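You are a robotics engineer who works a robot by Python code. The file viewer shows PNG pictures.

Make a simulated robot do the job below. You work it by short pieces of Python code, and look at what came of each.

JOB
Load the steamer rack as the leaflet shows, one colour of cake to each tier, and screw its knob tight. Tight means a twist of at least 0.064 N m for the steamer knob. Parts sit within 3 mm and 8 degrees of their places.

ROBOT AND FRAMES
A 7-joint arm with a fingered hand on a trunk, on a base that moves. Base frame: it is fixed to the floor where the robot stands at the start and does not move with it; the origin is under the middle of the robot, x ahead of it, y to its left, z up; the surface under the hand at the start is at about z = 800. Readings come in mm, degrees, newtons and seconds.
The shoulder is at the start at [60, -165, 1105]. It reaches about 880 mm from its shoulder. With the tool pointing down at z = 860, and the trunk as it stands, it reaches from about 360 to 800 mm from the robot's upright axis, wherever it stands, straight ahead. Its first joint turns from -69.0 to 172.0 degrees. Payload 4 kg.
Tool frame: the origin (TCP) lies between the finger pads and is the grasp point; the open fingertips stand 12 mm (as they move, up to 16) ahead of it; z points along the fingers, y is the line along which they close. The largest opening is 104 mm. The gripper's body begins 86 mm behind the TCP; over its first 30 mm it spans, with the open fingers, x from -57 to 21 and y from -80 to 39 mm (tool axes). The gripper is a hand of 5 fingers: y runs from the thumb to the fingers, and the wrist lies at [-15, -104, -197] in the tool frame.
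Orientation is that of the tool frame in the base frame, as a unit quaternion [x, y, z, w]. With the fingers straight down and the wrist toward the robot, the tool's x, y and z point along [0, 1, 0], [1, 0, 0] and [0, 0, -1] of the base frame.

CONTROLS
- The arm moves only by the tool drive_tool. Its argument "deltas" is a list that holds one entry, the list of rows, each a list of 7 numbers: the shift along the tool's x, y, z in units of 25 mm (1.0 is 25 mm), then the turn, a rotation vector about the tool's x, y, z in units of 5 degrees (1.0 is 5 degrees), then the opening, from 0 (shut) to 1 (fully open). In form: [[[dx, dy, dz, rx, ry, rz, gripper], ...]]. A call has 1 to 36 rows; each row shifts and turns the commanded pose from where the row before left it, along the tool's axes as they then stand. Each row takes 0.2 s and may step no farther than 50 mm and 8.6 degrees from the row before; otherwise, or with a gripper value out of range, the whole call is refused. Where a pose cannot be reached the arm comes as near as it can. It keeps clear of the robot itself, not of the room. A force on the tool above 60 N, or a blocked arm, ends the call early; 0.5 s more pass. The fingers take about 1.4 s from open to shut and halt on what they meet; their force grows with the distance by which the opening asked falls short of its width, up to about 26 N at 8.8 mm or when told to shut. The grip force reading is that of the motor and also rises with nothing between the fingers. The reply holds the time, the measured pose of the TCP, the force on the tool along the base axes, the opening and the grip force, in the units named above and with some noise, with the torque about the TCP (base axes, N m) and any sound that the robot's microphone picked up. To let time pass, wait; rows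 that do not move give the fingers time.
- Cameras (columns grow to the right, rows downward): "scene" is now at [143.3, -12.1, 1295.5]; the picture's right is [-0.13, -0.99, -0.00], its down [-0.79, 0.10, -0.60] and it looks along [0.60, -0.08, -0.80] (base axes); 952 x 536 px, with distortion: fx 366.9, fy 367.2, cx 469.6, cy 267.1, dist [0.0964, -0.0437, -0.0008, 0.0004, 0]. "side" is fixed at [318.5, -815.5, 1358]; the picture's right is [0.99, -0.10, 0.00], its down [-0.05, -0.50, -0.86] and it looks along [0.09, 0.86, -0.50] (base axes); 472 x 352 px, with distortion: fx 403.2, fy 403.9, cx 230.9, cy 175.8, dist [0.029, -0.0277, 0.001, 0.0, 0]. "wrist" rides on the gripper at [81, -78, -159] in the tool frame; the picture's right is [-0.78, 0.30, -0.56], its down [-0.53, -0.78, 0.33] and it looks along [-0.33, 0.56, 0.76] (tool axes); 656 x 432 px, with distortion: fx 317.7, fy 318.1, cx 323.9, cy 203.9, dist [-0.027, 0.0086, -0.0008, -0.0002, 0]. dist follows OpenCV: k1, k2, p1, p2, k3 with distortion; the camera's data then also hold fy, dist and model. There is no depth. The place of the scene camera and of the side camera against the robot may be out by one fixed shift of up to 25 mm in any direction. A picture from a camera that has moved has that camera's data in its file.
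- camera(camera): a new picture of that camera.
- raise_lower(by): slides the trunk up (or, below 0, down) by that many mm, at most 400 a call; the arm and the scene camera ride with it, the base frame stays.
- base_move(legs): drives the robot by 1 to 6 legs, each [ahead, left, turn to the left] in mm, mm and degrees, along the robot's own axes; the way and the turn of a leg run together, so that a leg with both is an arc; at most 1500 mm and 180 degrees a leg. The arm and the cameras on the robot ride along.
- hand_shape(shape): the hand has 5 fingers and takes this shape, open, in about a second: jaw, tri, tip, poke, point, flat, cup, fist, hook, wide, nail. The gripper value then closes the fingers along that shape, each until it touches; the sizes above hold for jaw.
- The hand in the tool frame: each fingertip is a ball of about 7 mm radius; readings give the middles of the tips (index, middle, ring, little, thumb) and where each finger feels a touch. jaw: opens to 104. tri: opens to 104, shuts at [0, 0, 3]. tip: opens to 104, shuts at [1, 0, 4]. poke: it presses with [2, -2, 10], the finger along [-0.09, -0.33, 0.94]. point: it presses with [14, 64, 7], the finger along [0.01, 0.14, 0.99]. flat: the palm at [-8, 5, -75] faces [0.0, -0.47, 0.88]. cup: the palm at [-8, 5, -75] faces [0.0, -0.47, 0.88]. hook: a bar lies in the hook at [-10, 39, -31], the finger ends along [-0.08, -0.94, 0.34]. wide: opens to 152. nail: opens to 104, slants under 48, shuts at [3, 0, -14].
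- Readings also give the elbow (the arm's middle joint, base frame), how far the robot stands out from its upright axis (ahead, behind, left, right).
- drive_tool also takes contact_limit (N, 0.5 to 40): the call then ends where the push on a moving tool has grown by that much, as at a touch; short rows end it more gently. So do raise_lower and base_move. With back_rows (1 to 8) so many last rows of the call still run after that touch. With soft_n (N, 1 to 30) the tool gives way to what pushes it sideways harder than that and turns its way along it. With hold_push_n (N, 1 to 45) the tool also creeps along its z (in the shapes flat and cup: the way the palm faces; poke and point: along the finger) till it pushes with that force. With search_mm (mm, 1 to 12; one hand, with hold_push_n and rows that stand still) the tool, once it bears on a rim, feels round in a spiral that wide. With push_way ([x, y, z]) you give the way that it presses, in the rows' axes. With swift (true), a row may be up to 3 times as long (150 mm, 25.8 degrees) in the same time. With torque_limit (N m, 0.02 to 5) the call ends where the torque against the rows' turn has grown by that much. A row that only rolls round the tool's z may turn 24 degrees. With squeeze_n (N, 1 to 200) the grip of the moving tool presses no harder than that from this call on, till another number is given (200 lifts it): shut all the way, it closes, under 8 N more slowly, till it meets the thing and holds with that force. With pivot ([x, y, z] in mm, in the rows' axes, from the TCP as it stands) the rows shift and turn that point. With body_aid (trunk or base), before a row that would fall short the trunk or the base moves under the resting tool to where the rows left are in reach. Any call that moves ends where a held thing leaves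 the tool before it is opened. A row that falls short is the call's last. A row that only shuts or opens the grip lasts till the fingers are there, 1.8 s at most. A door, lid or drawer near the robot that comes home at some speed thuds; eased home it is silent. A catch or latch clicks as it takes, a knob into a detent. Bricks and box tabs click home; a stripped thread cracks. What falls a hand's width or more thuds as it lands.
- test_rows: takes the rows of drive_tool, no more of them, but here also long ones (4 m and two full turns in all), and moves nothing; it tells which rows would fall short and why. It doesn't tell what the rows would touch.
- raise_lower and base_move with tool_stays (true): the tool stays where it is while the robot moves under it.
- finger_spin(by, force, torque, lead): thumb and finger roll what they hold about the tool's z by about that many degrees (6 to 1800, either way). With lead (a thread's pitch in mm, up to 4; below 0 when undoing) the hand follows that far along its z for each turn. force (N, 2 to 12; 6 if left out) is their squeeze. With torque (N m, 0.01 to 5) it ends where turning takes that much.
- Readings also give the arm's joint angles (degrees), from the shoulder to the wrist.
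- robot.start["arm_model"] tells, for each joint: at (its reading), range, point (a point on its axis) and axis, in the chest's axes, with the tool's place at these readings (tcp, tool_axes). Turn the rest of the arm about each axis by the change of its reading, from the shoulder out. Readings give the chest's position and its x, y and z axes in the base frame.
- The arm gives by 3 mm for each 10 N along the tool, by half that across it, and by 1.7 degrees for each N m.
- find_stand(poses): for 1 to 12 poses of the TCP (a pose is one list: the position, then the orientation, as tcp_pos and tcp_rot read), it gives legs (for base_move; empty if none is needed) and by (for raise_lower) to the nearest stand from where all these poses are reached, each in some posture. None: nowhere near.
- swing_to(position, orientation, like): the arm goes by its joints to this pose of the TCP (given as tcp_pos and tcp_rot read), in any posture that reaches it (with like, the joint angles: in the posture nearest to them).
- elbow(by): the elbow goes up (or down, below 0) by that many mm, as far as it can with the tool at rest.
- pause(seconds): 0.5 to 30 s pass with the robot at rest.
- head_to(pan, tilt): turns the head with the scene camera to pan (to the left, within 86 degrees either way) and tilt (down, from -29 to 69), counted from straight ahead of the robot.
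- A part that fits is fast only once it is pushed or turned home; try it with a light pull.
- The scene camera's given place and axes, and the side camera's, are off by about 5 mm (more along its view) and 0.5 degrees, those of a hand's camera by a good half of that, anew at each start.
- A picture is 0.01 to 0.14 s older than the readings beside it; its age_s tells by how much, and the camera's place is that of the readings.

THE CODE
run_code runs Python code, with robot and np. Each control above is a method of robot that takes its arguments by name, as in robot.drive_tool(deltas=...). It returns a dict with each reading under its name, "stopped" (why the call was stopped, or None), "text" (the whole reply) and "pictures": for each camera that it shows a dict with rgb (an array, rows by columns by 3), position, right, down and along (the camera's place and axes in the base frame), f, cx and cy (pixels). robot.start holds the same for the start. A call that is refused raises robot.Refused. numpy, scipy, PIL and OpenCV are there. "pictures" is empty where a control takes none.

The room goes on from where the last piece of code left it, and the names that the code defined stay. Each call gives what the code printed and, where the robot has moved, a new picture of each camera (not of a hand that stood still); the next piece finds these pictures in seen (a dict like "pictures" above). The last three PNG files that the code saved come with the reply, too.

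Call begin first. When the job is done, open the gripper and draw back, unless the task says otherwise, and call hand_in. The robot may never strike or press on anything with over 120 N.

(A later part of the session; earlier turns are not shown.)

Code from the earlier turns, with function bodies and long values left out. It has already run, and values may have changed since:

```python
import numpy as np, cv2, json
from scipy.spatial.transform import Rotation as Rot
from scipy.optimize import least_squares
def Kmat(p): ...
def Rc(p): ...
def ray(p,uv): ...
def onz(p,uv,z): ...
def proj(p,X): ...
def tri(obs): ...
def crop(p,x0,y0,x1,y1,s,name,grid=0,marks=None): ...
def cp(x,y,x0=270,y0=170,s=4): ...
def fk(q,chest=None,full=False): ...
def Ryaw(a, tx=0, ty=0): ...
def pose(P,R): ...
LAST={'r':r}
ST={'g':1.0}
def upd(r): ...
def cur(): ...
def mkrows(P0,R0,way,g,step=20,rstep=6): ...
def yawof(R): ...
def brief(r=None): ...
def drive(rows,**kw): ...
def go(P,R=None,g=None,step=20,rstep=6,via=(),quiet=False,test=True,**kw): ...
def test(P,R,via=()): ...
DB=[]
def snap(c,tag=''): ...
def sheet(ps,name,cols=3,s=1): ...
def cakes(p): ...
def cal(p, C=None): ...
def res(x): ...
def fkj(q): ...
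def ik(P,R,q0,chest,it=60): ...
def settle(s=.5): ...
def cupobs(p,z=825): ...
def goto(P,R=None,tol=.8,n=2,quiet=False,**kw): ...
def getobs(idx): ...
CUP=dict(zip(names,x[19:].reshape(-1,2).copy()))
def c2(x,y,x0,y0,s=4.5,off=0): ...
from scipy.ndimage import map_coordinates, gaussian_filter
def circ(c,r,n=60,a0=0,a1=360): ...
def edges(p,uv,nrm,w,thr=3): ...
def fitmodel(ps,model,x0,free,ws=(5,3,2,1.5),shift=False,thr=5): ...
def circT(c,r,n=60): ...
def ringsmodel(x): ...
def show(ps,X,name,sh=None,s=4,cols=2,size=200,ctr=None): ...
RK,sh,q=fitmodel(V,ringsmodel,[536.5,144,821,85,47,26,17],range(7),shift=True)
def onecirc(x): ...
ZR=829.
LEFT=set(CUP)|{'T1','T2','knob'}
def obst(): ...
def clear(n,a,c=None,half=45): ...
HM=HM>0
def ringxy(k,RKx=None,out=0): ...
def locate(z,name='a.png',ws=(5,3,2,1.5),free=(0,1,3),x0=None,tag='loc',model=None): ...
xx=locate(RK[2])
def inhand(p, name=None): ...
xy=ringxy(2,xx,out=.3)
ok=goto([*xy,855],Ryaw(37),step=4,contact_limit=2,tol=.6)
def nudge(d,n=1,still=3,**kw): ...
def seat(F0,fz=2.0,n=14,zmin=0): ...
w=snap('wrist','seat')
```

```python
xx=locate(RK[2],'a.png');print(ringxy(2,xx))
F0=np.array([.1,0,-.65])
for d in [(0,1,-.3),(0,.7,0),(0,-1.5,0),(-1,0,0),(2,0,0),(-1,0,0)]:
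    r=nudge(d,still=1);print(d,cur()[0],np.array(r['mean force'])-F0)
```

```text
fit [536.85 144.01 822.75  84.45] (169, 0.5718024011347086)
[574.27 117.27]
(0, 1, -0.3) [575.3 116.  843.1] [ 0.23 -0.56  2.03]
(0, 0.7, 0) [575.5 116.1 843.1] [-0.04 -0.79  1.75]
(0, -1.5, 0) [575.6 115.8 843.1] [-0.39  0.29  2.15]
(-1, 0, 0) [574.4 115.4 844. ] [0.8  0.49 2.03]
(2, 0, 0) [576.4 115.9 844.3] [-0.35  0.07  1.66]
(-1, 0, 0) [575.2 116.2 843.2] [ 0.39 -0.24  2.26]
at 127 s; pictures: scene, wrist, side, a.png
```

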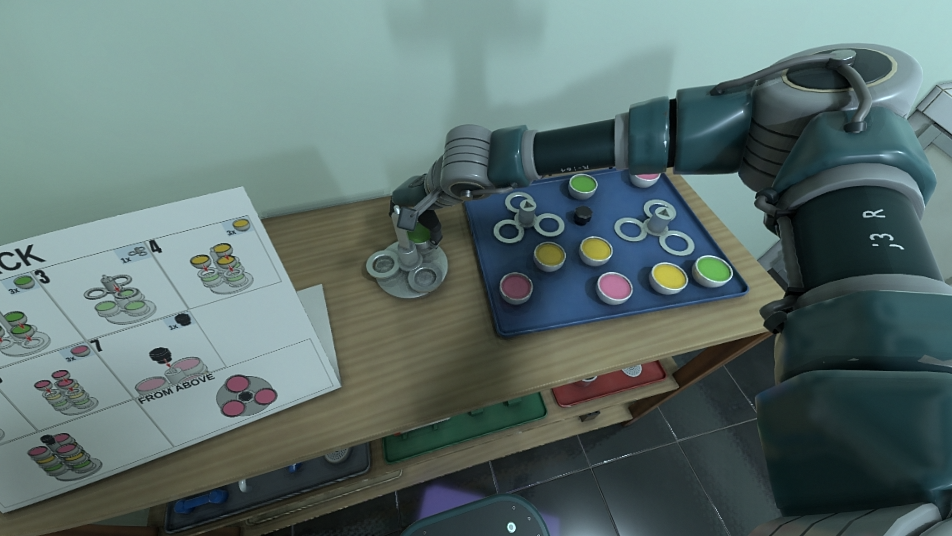

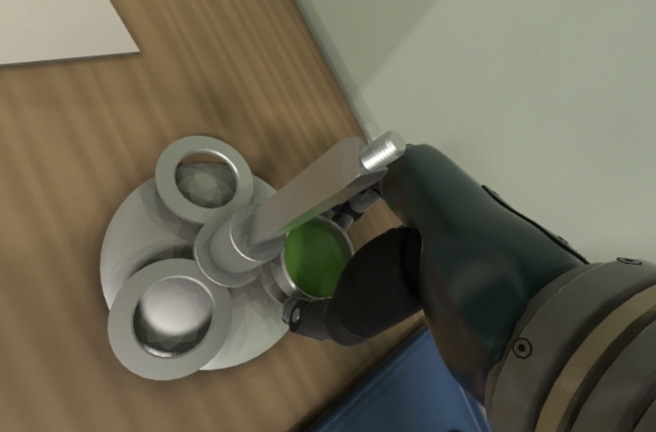

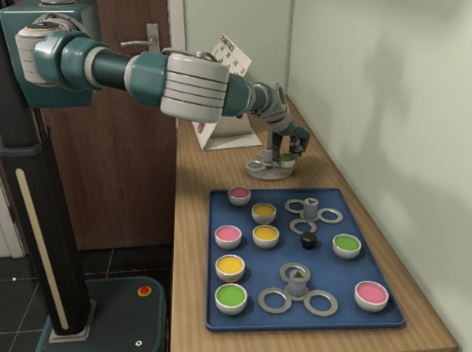

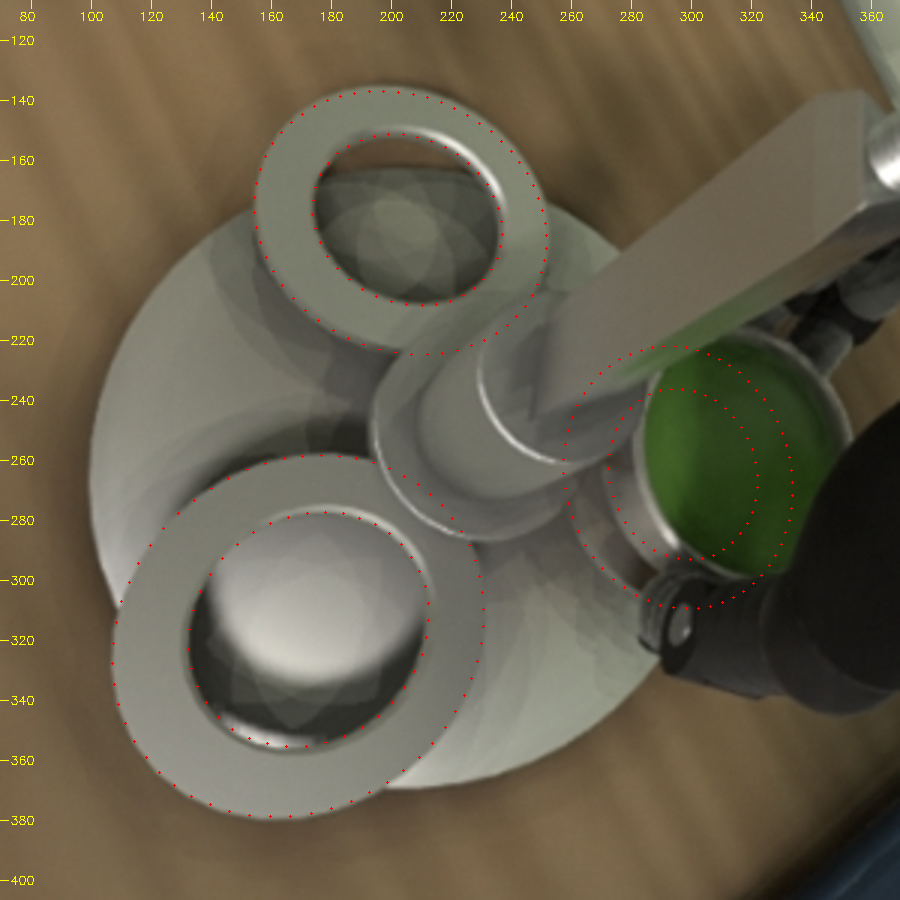

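```python
def release(g=.68):
    w=LAST['r']['grip_width']/104
    rows=[[0,0,0,0,0,0,float(v)] for v in (w,w+.04,w+.08,w+.12,g)]
    ST['g']=g;r=drive(rows);r=settle();print('released',r['grip_width'],r.get('touch'),r['mean force'],r['tcp_pos'])
release()
w=snap('wrist','rel');crop(w,200,150,420,370,4,'a.png',20)
P=cur()[0]
goto([P[0]+1,P[1]-1,890],step=5,contact_limit=3)
w=snap('wrist','after0')
goto([P[0]+1,P[1]-1,1000],step=10)
w=snap('wrist','after1')
goto([500,40,960],Ryaw(0),via=[([520,40,1000],Ryaw(20))])
w=snap('wrist','after2');snap('scene','after2');snap('side','after2')
```

```text
released 72.5 None [-0.14, -0.1, 0.06] [575.1, 116.2, 842.8]
P [576.2, 115.3, 890.3] yaw 37.0 err [0.1 0.1 0.3] F [-0.17, -0.18, -0.05] w 72.6 q [94, 41, -108, 102, -111, 42, -145] elb [326.7, -216.2, 1176.0]
P [577.5, 112.7, 999.5] yaw 37.0 err [ 1.4 -2.5 -0.5] F [-0.09, 0.35, -0.12] w 72.6 q [104, 43, -103, 103, -97, 51, -152] elb [317.9, -217.4, 1225.0]
P [499.8, 38.9, 959.9] yaw -0.0 err [-0.2 -1.1 -0.1] F [0.03, -0.13, -0.07] w 72.6 q [105, 53, -108, 126, -124, 71, -99] elb [273.6, -265.9, 1212.8]
at 142 s; pictures: scene, wrist, side, a.png
```

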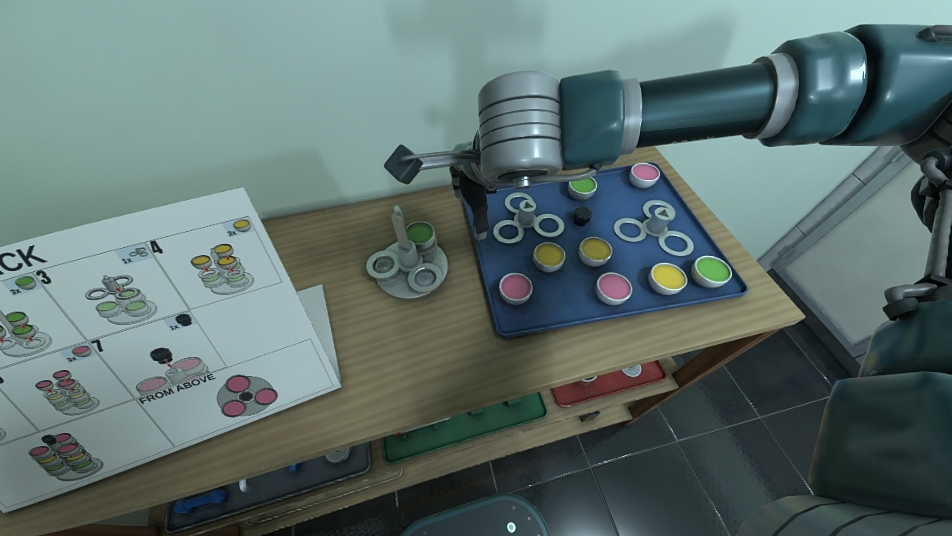

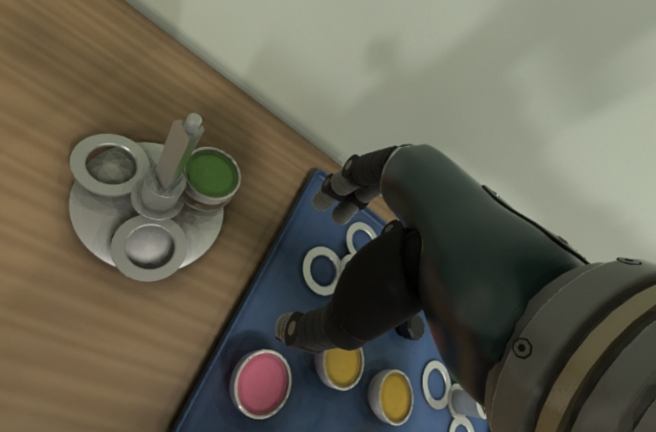

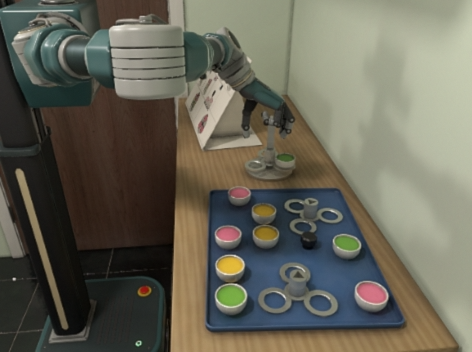

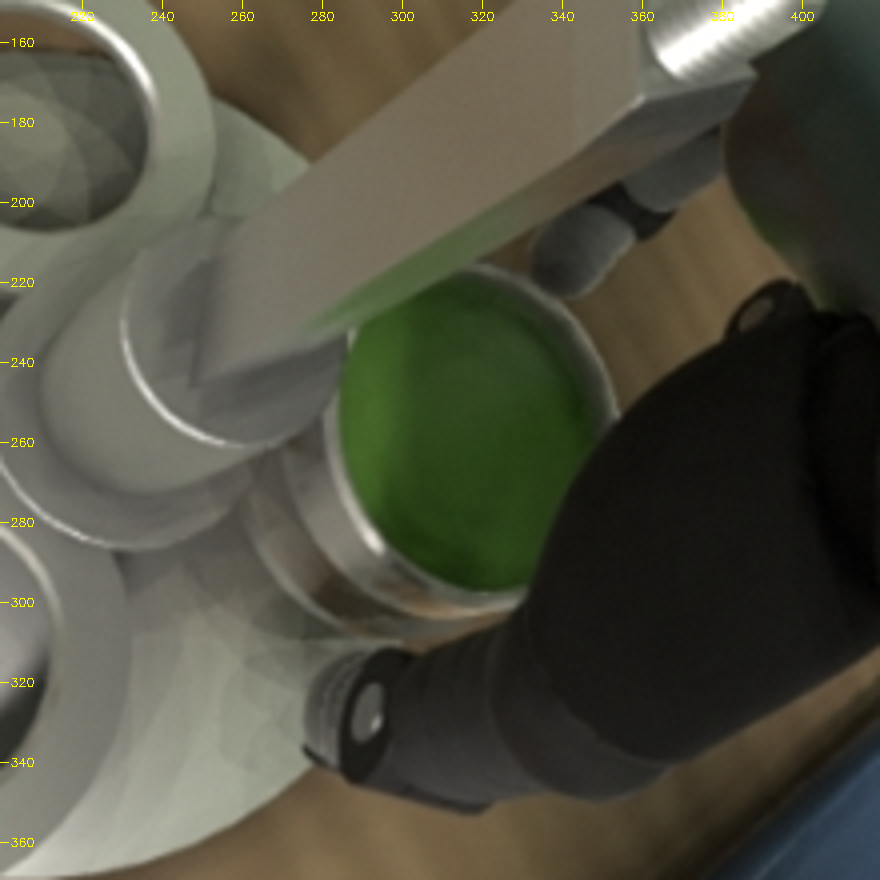

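```python
G={(p['tag'],p['cam']):p for p in DB}
def tiltcirc(x,r=27.3,n=90):
    X,T=circT([0,0,0],r,n);Rr=Rot.from_rotvec(np.radians([x[3],x[4],0])).as_matrix()
    return X@Rr.T+x[:3],T@Rr.T
def rackcup(x):
    a=ringsmodel(x[:7]);b=tiltcirc(x[7:12]);return np.vstack([a[0],b[0]]),np.vstack([a[1],b[1]])
VT=[cal(G[t,'wrist']) for t in ['after0','after1','after2']]
for v in VT: v['mask']=HM
xx,sh,q=fitmodel(VT,rackcup,np.r_[RK,574.5,117,846,0,0],[0,1,2,3,7,8,9,10,11],ws=(3,2,1.5),shift=True);print(xx,sh,q,ringxy(2,xx))
show(VT,rackcup(xx)[0],'a.png',sh,s=5,cols=3,size=120,ctr=xx[7:10])
a=crop(G['after2','side'],240,135,310,185,12,None,10);b=crop(G['after2','scene'],380,205,450,255,12,None,10);sheet([a,b],'b.png',2)
```

```text
[536.3  143.08 823.94  84.51  46.05  29.15  19.   576.81 118.07 842.79   0.69   7.02] [[-0.02 -0.49]
 [ 0.3  -0.42]
 [-0.09 -0.55]] (823, 0.2772804975858472) [573.76 116.37]
at 142 s; pictures: a.png, b.png
```

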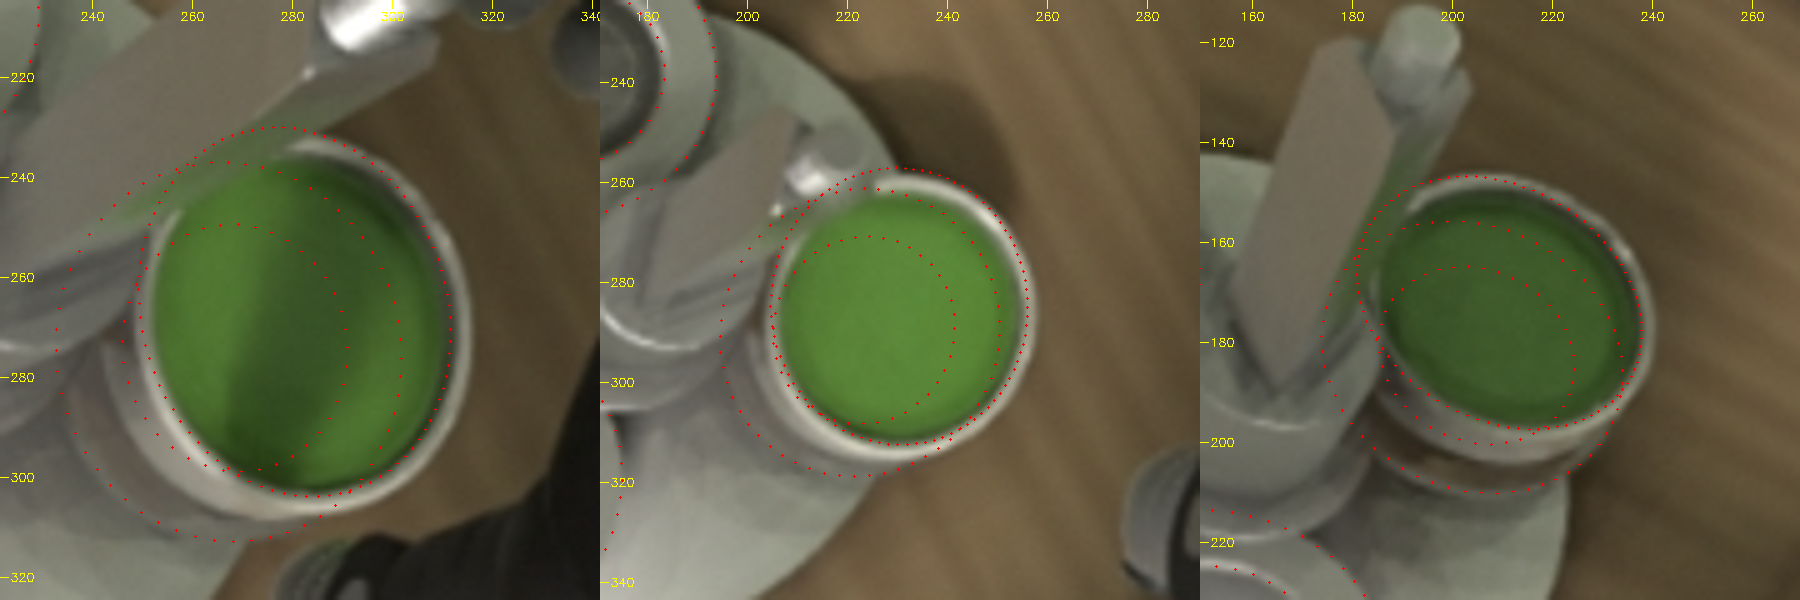

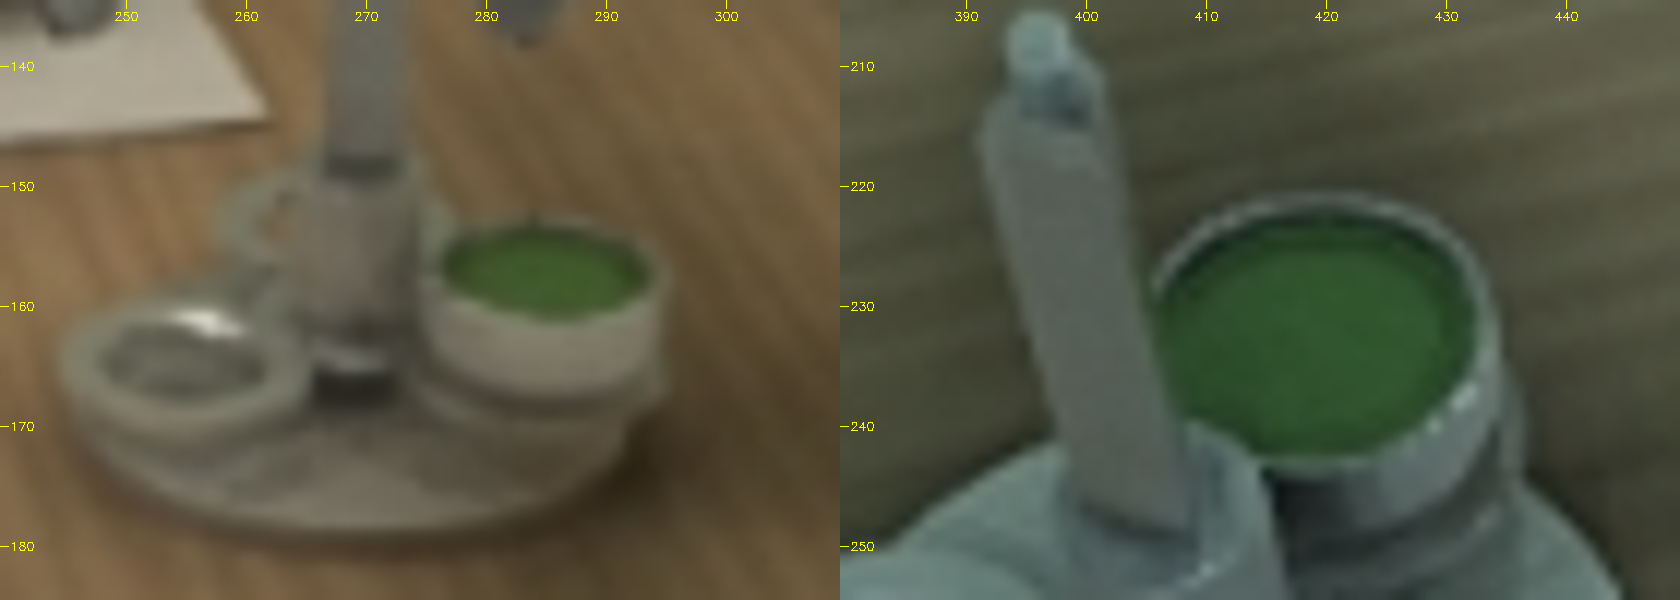

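```python
def edgesP(p,uv,nrm,w,ch,thr=4):
    if 'sm' not in p: p['sm']=[gaussian_filter(p['rgb'][...,k].astype(float),.6) for k in range(3)]
    ts=np.arange(-w-.5,w+.51,.125)
    S=uv[:,None,:]+nrm[:,None,:]*ts[None,:,None]
    I=map_coordinates(p['sm'][ch],[S[...,1],S[...,0]],order=3,mode='nearest')
    g=I[:,8:]-I[:,:-8];tt=ts[4:-4]
    j=g.argmax(1);ok=(g.max(1)>thr)&(j>0)&(j<len(tt)-1)
    H,Wd=p['rgb'].shape[:2];ok&=(uv[:,0]>3)&(uv[:,0]<Wd-4)&(uv[:,1]>3)&(uv[:,1]<H-4)
    return uv+nrm*tt[j][:,None],ok
def fitcup(ps,x0,free,col,sh=None,ws=(3,2,1.5,1.2),shift=False,toworld=None):
    ch={'g':2,'y':2,'p':1}[col];x=np.array(x0,float);free=list(free);sh=np.zeros((len(ps),2)) if sh is None else np.array(sh)
    def mod(x):
        X,T=tiltcirc(x,x[5]);return (X,T) if toworld is None else toworld(X,T)
    for w in ws:
        D=[];X,T=mod(x)
        for k,p in enumerate(ps):
            uv=proj(p,X)+sh[k];t=proj(p,X+T*.2)+sh[k]-uv;t/=np.linalg.norm(t,axis=1)[:,None];n=np.c_[t[:,1],-t[:,0]]
            n*=np.sign(((uv-uv.mean(0))*n).sum(1))[:,None]
            e,ok=edgesP(p,uv,n,w,ch)
            if 'mask' in p: ok&=~p['mask'][np.clip(uv[:,1].astype(int),0,p['mask'].shape[0]-1),np.clip(uv[:,0].astype(int),0,p['mask'].shape[1]-1)]
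            D.append((e,n,ok))
        def f(v):
            xx=x.copy();xx[free]=v[:len(free)];X,_=mod(xx);s_=v[len(free):].reshape(-1,2) if shift else sh
            return np.r_[np.concatenate([(((proj(p,X)+s_[k]-e)*n).sum(1))[ok] for k,(p,(e,n,ok)) in enumerate(zip(ps,D))]),s_.ravel()*shift]
        s=least_squares(f,np.r_[x[free],sh.ravel() if shift else []],loss='cauchy',f_scale=.4)
        x[free]=s.x[:len(free)]
        if shift: sh=s.x[len(free):].reshape(-1,2)
    return x,sh,(len(s.fun),round(float(np.median(np.abs(s.fun))),2)),mod(x)[0]
for n,tags in [('y1',['sv0','sv1','sv4','sv5','rk4','rk5']),('y2',['sv0','sv1','sv3','sv4','sv5','rk4','rk5']),('g1',['sv1','sv2','sv3','sv5','rk4','rk5']),('p2',['sv0','sv4','rk3','rk4','rk5'])]:
    c,s_,q,X=fitcup([cal(G[t,'wrist']) for t in tags],[*CUP[n],ZR,0,0,24.7],range(6),n[0],shift=True);print(n,c,q)
xr,sh,q=fitmodel(VT,ringsmodel,RK,[0,1,2,3],ws=(3,2,1.5),shift=True);print(xr,sh,ringxy(2,xr))
c,s_,q,X=fitcup(VT,[574.5,117,846,0,0,24.7],range(5),'g',sh=sh);print(c,q)
show(VT,X,'a.png',sh,s=5,cols=3,size=120)
```

```text
y1 [479.43 -94.31 830.48   1.1   -0.18  24.47] (552, 0.09)
y2 [ 469.59 -175.7   830.72    1.04   -0.54   24.46] (644, 0.09)
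g1 [ 625.03 -221.85  830.89    0.56    0.79   24.37] (552, 0.09)
p2 [433.59 -16.76 831.32   0.77  -0.1   24.42] (428, 0.07)
[536.36 143.11 824.03  84.51  46.05  29.15  19.  ] [[-0.11 -0.39]
 [ 0.26 -0.4 ]
 [-0.12 -0.41]] [573.81 116.4 ]
[574.2  116.   847.5    1.4    1.42  24.7 ] (210, 0.18)
at 142 s; pictures: a.png
```

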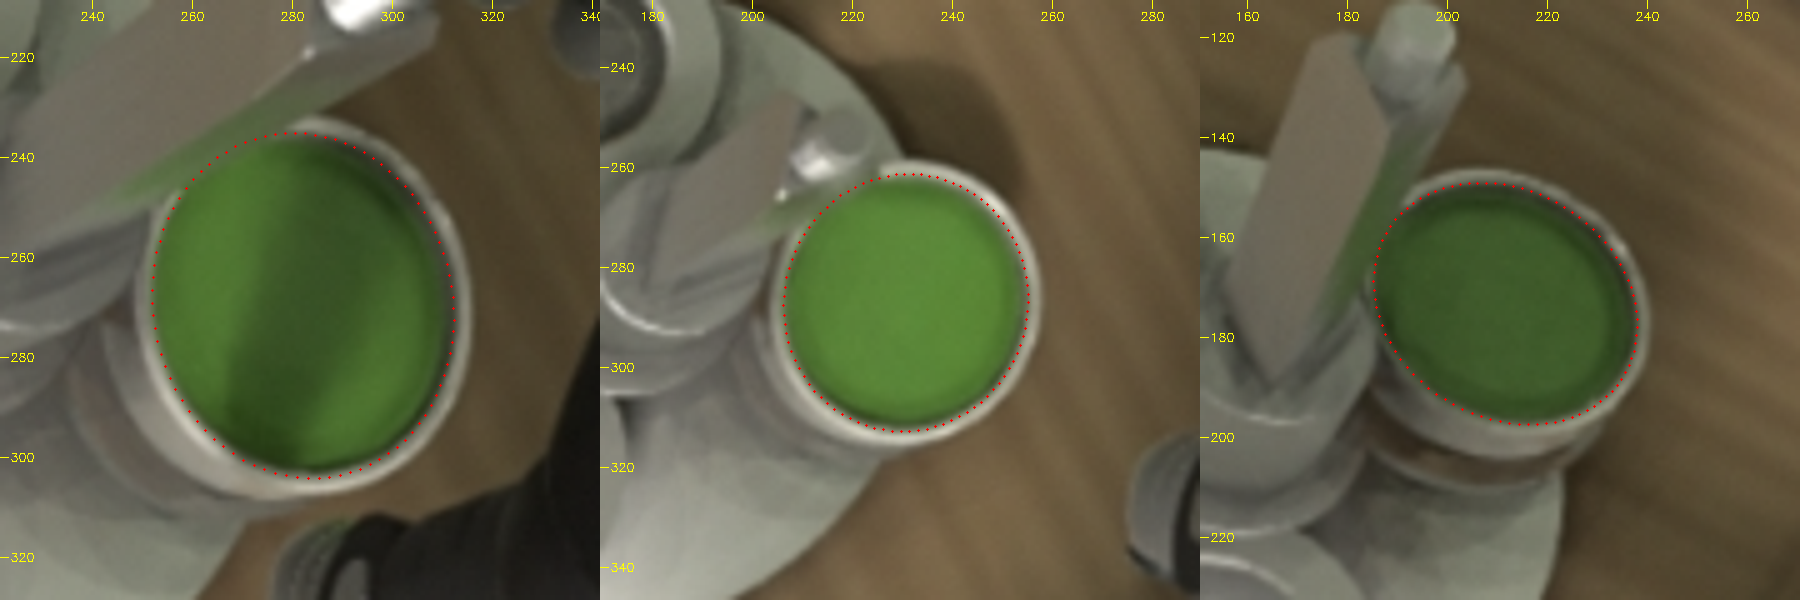

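```python
LEFT.discard('g2');RK[:4]=[536.6,143.6,823.6,84.5];KN=np.array([556.,-192.]);ZR=830.7
TH=np.zeros((432,656),np.uint8);cv2.fillPoly(TH,[np.array([[352,243],[420,215],[420,340],[326,340],[326,290],[335,265]])],1);TH=TH>0
def inhand(col,p=None,name=None,free=(0,1,2,3,4)):
    p=p or snap('wrist','inhand');q=cal(p);q['mask']=TH;P,R=p['P'],p['R']
    c,_,qq,X=fitcup([q],[0,0,-3.5,0,0,24.45],[0,1],col,ws=(4,2.5),toworld=lambda X,T:(X@R.T+P,T@R.T))
    c2_,_,qq2,X=fitcup([q],c,free,col,ws=(2,1.5,1.2),toworld=lambda X,T:(X@R.T+P,T@R.T))
    print('in hand: level fit',c[:3],qq,'free fit',c2_[:5],qq2)
    if name: show([q],X,name,s=4,size=130,cols=1)
    return c,c2_
def touchctr():
    t=[a for a in LAST['r'].get('touch') or [] if a is not None]
    if len(t)!=3: return None
    t=np.array(t)[:,:2];cx=np.linalg.solve(np.c_[2*t,np.ones(3)],(t**2).sum(1));return cx[:2]
def pick(n,a,zg=827.5,via=()):
    R=Ryaw(a);print('clearance',clear(n,a))
    if not goto([*CUP[n],875],R,g=.70,via=via,n=1): return False
    q=cal(snap('wrist','pre'));q['mask']=TH
    c,_,qq,X=fitcup([q],[*CUP[n],ZR,0,0,24.45],[0,1],n[0],ws=(5,3,1.5));print('cup',c[:2],'vs',CUP[n],qq)
    if np.linalg.norm(c[:2]-CUP[n])>4 or qq[0]<50: print('cup not where expected');return False
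    xy=(c[:2]+CUP[n])/2
    if not goto([*xy,842],R,step=8,n=1,quiet=True): return False
    if not goto([*xy,zg],R,step=4,contact_limit=3,n=2): return False
    ST['g']=0.;r=drive([[0,0,0,0,0,0,0.]],squeeze_n=6);r=settle(1)
    print('grip',r['grip_width'],r['grasp_force'],r.get('touch'),r['tcp_pos'])
    if touchctr() is None or not 43<r['grip_width']<55: print('odd grip');return False
    go(cur()[0]+[0,0,40],step=6,quiet=True);r=settle(1);print('lifted',r['mean force'],r['grip_width'],touchctr())
    LEFT.discard(n);return True
inhand('g',G['lift','wrist'])
test([*CUP['g1'],830],Ryaw(-70))
ok=pick('g1',-70,via=[([520,-60,960],Ryaw(-20))])
if ok: ih=inhand('g',name='a.png')
```

```text
in hand: level fit [ 0.8  -1.66 -3.5 ] (55, 0.15) free fit [ 0.62 -1.65 -3.88 -0.49 -2.34] (63, 0.09)
9 every row is in reach
fingertips at the last pose, as now bent (base frame): [[650.0, -258.0, 827.0], [633.0, -264.0, 827.0], [601.0, -224.0, 886.0], [589.0, -227.0, 893.0], [612.0, -182.0, 828.0]]
clearance 30.045305287814386
P [626.1, -221.1, 875.7] yaw -70.2 err [0.47 1.32 0.7 ] F [-0.2, 0.01, -0.01] w 74.1 q [95, 50, -113, 79, -120, 81, -73] elb [296.5, -249.5, 1171.8]
cup [ 624.25 -221.65] vs [ 625.63 -222.42] (92, 0.12)
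P [624.2, -223.6, 827.5] yaw -70.0 err [-0.74 -1.57  0.  ] F [-0.2, -0.03, -0.14] w 74.1 q [90, 48, -113, 76, -123, 76, -70] elb [299.3, -244.3, 1147.4]
grip 47.0 6.4 [[8.8, 23.3, 4.0], [-7.9, 21.5, 4.4], None, None, [0.8, -30.2, 3.0]] [624.2, -223.6, 827.3]
lifted [-0.15, -0.14, -0.64] 46.9 [-1.4  -3.56]
in hand: level fit [-1.41 -2.65 -3.5 ] (33, 0.67) free fit [ -4.35   1.05   5.2  -11.64   1.18] (40, 0.1)
at 162 s; pictures: scene, wrist, side, a.png
```

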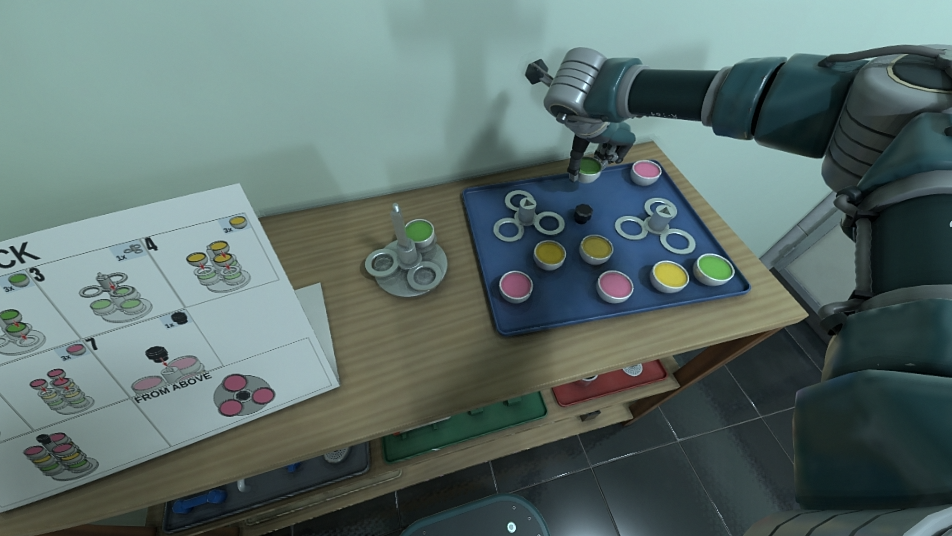

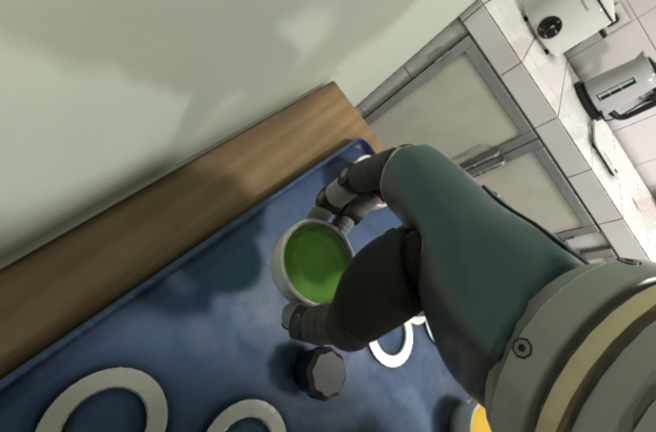

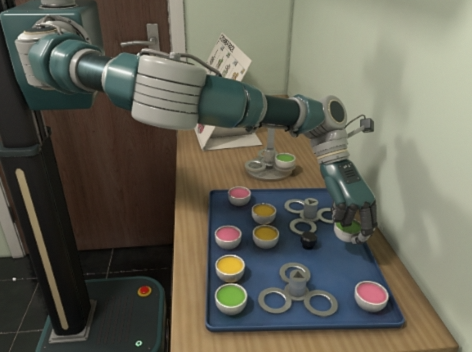

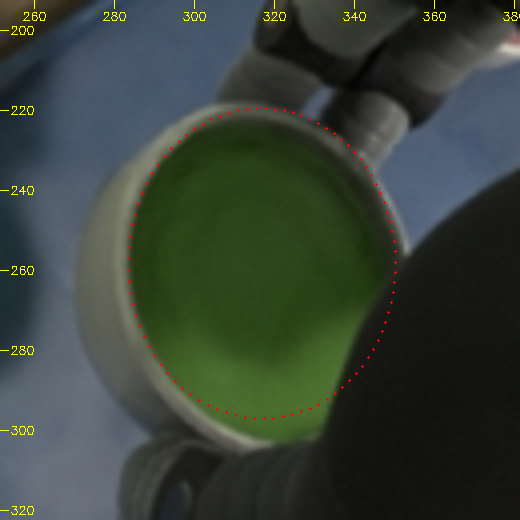

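```python
def inhand(col,p=None,name=None,free=(0,1,2,3,4)):
    p=p or snap('wrist','inhand');q=cal(p);q['mask']=TH;P,R=p['P'],p['R']
    t=touchctr();t=np.zeros(2) if t is None else t;best=None;tw=lambda X,T:(X@R.T+P,T@R.T)
    for dx,dy in [(0,0),(0,-1.5),(0,1),(1.5,-.7),(-1.5,-.7)]:
        c,_,qq,X=fitcup([q],[t[0]*.5+dx,t[1]+dy,-3.3,0,0,24.45],[0,1],col,ws=(4,2.5,1.5),toworld=tw)
        sc_=qq[0]/(qq[1]+.2)
        if best is None or sc_>best[0]: best=(sc_,c,qq)
    _,c,qq=best
    c2_,_,qq2,X=fitcup([q],c,free,col,ws=(2,1.5,1.2),toworld=tw)
    print('in hand: level fit',c[:3],qq,'free fit',c2_[:5],qq2)
    if name: show([q],X,name,s=4,size=130,cols=1)
    return c,c2_
ih=inhand('g',name='b.png')
def hover(k,a,off,z,zr,out=2,**kw):
    R=Ryaw(a);xy=ringxy(k,out=out)-(R@[off[0],off[1],0])[:2]
    return goto([*xy,z],R,**kw)
P0=cur()[0]
ok=hover(1,-58,ih[0],1000,RK[2],out=4,via=[([P0[0]-20,P0[1],930],Ryaw(-70)),([490,0,1000],Ryaw(-58))],step=15,rstep=5,n=1)
xx=locate(RK[2]);print(touchctr(),LAST['r']['stands out'])
```

```text
in hand: level fit [-1.33 -4.65 -3.3 ] (57, 0.13) free fit [-1.24 -4.85 -3.79  0.17 -0.78] (58, 0.08)
P [495.3, 119.4, 1000.8] yaw -57.7 err [ 0.61 -0.23  0.8 ] F [0.03, 0.53, -0.69] w 46.2 q [117, 19, -112, 108, -93, 100, -39] elb [356.7, -94.4, 1295.0]
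fit [535.76 143.03 823.6   84.47] (244, 0.2596999075505928)
[ 1.67 -3.39] [539.0, 240.0, 240.0, 327.0]
at 170 s; pictures: scene, wrist, side, b.png, a.png
```

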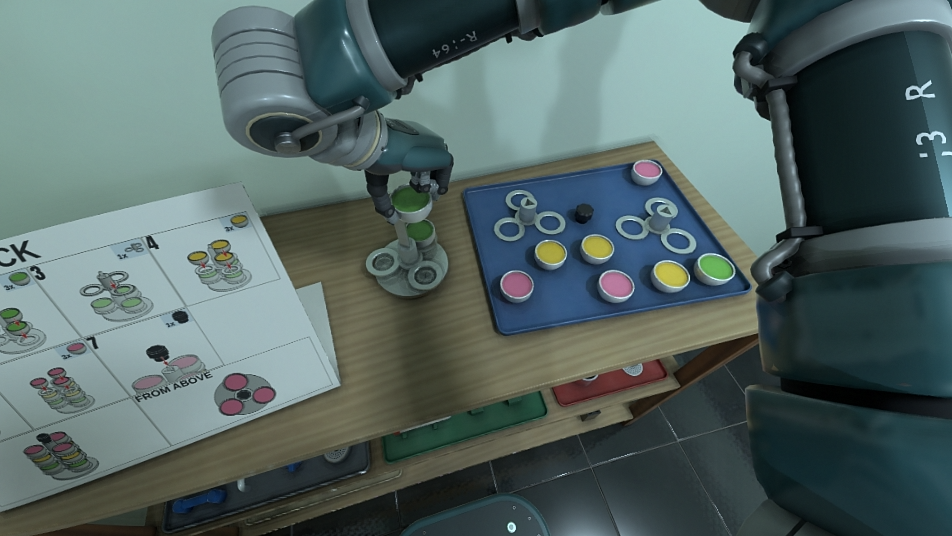

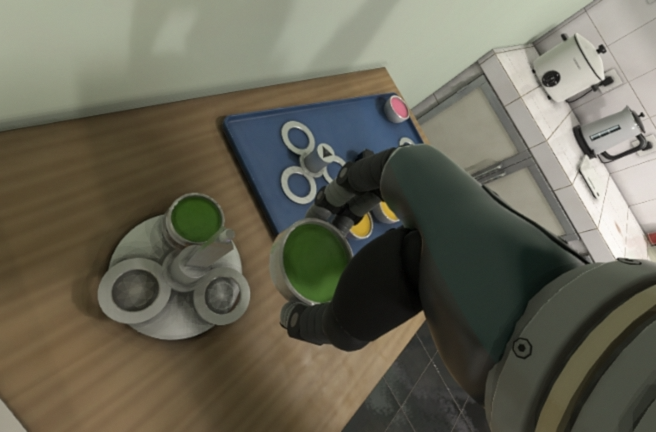

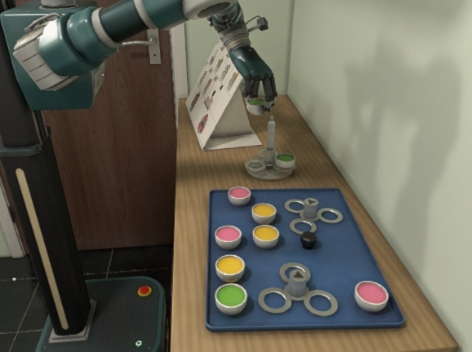

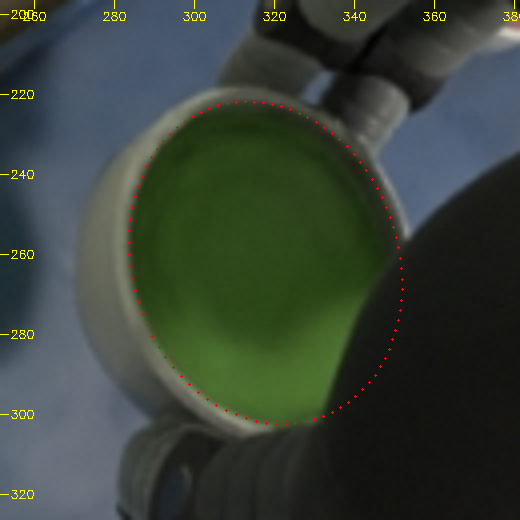

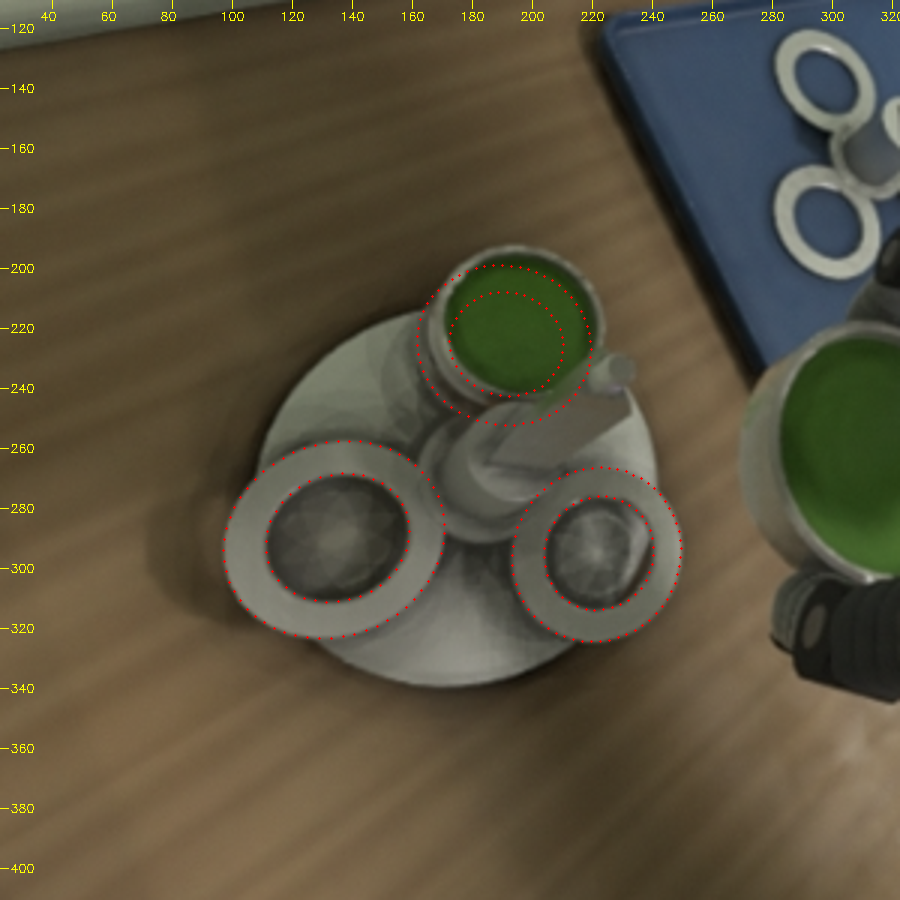

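```python
def place(k,a,off,zr,col,name='a.png'):
    # zr: top of the ring; the rim ends 23.5 above it
    R=Ryaw(a);zs=zr+23.7+off[2]
    if not hover(k,a,off,zs+45,zr,out=3,step=5,contact_limit=3,n=1): return False
    xx=locate(zr,name)
    if np.linalg.norm(xx[:2]-RK[:2])>3.5: print('rack fit differs');return False
    m=RK.copy();m[:2]=.3*RK[:2]+.7*xx[:2]
    xy=ringxy(k,m,out=.3)-(R@[off[0],off[1],0])[:2]
    if not goto([*xy,zs+12],R,step=4,contact_limit=2.5,n=1,quiet=True): return False
    if not goto([*xy,zs+4],R,step=2,contact_limit=2.5,tol=.7,n=3): return False
    F0=np.array(settle(1)['mean force'])
    r=go([*xy,zs-4],R,step=1,contact_limit=1.8,quiet=True);r=settle(.7);print('expected z',zs,'xy',xy,r['stopped'])
    return seat(F0,fz=1.8,zmin=zs-5)
ok=place(1,-58,ih[0],RK[2],'g');print(ok)
w=snap('wrist','seat');crop(w,200,150,420,370,3,'b.png',20)
```

```text
P [496.4, 120.2, 890.6] yaw -58.2 err [0.8  0.16 1.6 ] F [0.08, -0.1, -0.61] w 46.2 q [105, 16, -119, 107, -103, 94, -32] elb [381.6, -80.9, 1234.6]
fit [536.56 143.19 823.6   84.38] (161, 0.2611785627219033)
P [496.8, 121.7, 849.8] yaw -58.2 err [-1.23  0.82  1.8 ] F [-0.15, -0.35, -0.08] w 46.4 q [101, 14, -122, 105, -106, 91, -30] elb [390.1, -68.7, 1212.0]
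expected z 844.0000000000001 xy [498.03 120.88] None
0 [497.3 120.9 842.7] [-1.07 -0.62  0.26] 46.8
1 [496.2 121.4 842.8] [-0.17  0.78  1.54] 46.8
2 [496.2 121.3 842.8] [-0.32  0.94  1.75] 46.8
3 [496.  121.5 842.5] [-0.52 -0.8   4.32] 46.7
True
at 193 s; pictures: scene, wrist, side, a.png, b.png
```

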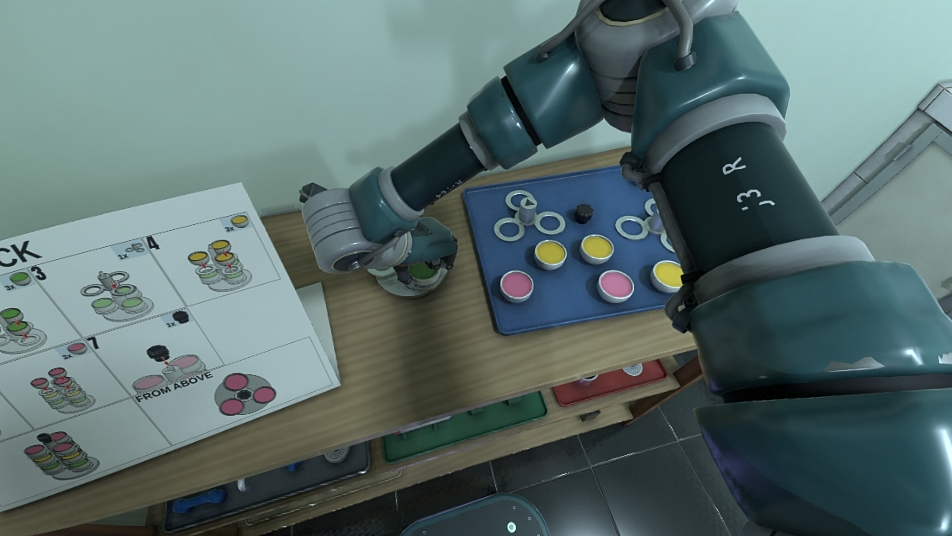

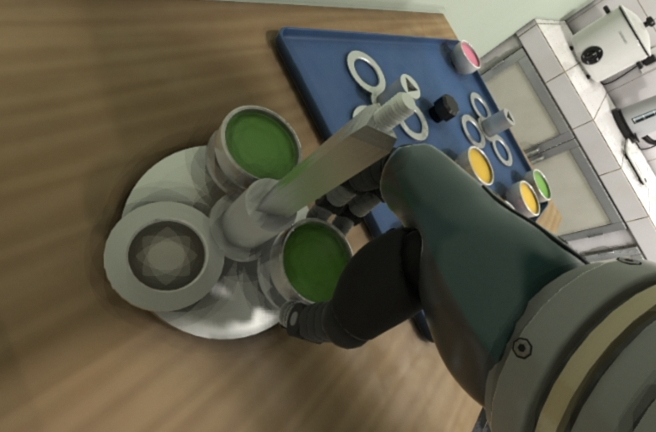

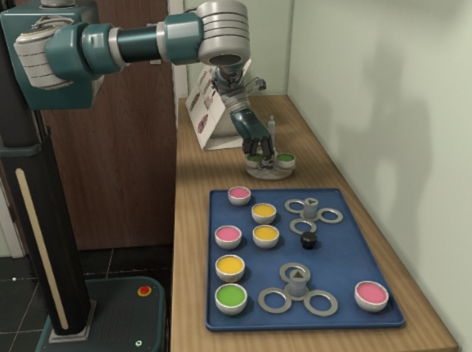

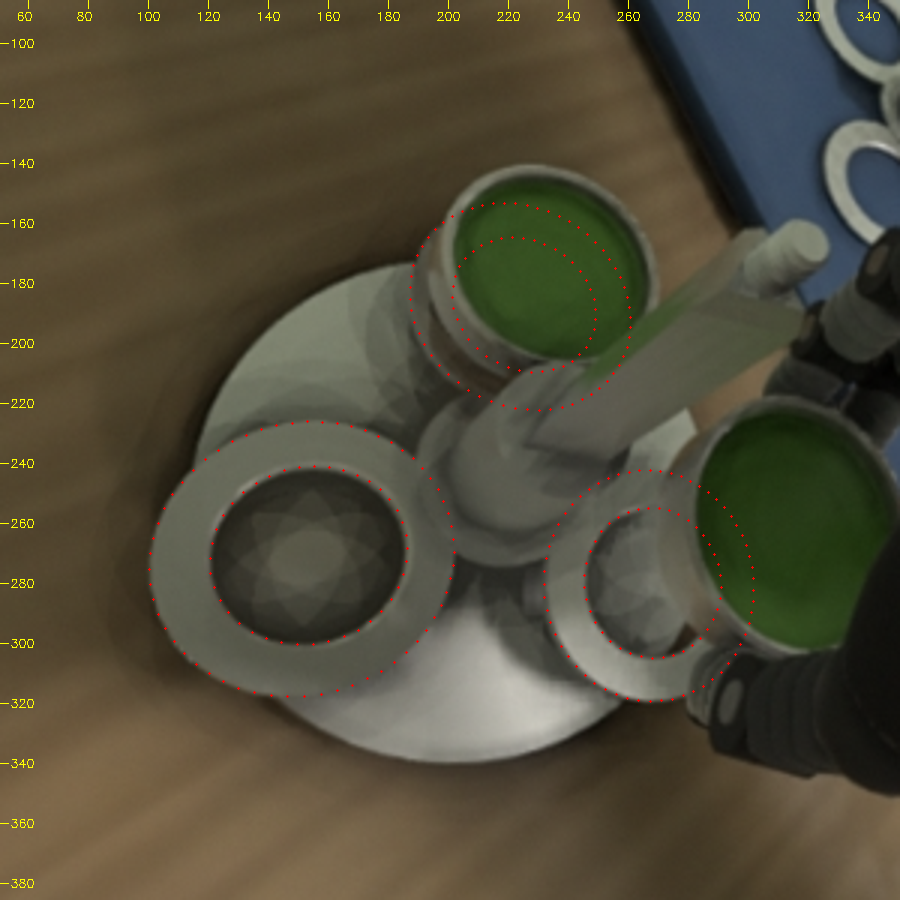

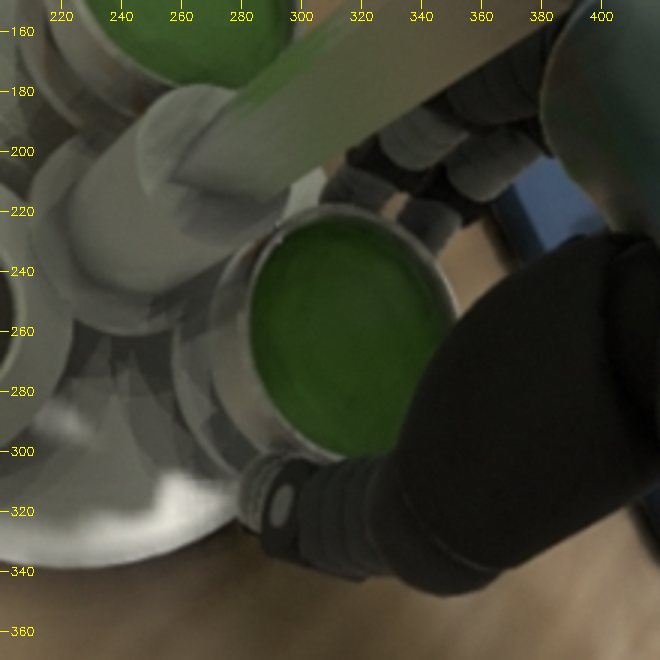

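```python
def leave(off,tag,top=1000):
    release(.72);P,R=cur();d=(R@[-1.5,off[1]*.5,0])[:2]
    goto([*(P[:2]+d),P[2]+45],step=5,contact_limit=3,n=0,quiet=True);a=snap('wrist',tag+'0')
    goto([*(P[:2]+d),max(top,P[2]+70)],step=10,n=0,quiet=True);b=snap('wrist',tag+'1')
    return [a,b]
def check(ps,zr,col,ks,name='a.png'):
    VT=[cal(p) for p in ps]
    for v in VT: v['mask']=HM
    x0=RK.copy();x0[2]=zr
    xr,sh,q=fitmodel(VT,ringsmodel,x0,[0,1,3],ws=(3,2,1.5),shift=True);print('rings',xr[:4],q);XX=[]
    for k in ks:
        c,_,q,X=fitcup(VT,[*ringxy(k,xr),zr+23.6,0,0,24.45],[0,1],col,sh=sh,ws=(3,2))
        c,_,q,X=fitcup(VT,c,range(5),col,sh=sh,ws=(2,1.5,1.2));XX.append(X)
        print(' cup',k,'off',c[:2]-ringxy(k,xr),'h',round(c[2]-zr,1),'tilt',c[3:5],q)
    if name: show(VT,np.vstack(XX),name,sh,s=2.5,cols=3,size=240,ctr=[*RK[:2],zr+20])
ps=leave(ih[0],'gC')
goto([470,30,970],Ryaw(-10),via=[([470,40,1000],Ryaw(-30))],n=0);ps.append(snap('wrist','gC2'))
check(ps,RK[2],'g',[1,2])
```

```text
released 74.6 None [0.12, 0.04, -0.06] [496.1, 120.6, 841.6]
P [472.1, 29.3, 968.5] yaw -10.1 err [ 2.1 -0.7 -1.5] F [0.01, 0.4, -0.2] w 74.6 q [119, 50, -121, 132, -120, 74, -83] elb [263.8, -257.1, 1260.6]
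rings [535.76 144.22 823.6   84.4 ] (535, 0.35068253017160894)
 cup 1 off [ 0.64 -0.69] h 23.8 tilt [-1.86 -0.33] (212, 0.19)
 cup 2 off [ 1.32 -0.63] h 22.3 tilt [-0.48 -0.38] (266, 0.23)
at 204 s; pictures: scene, wrist, side, a.png
```

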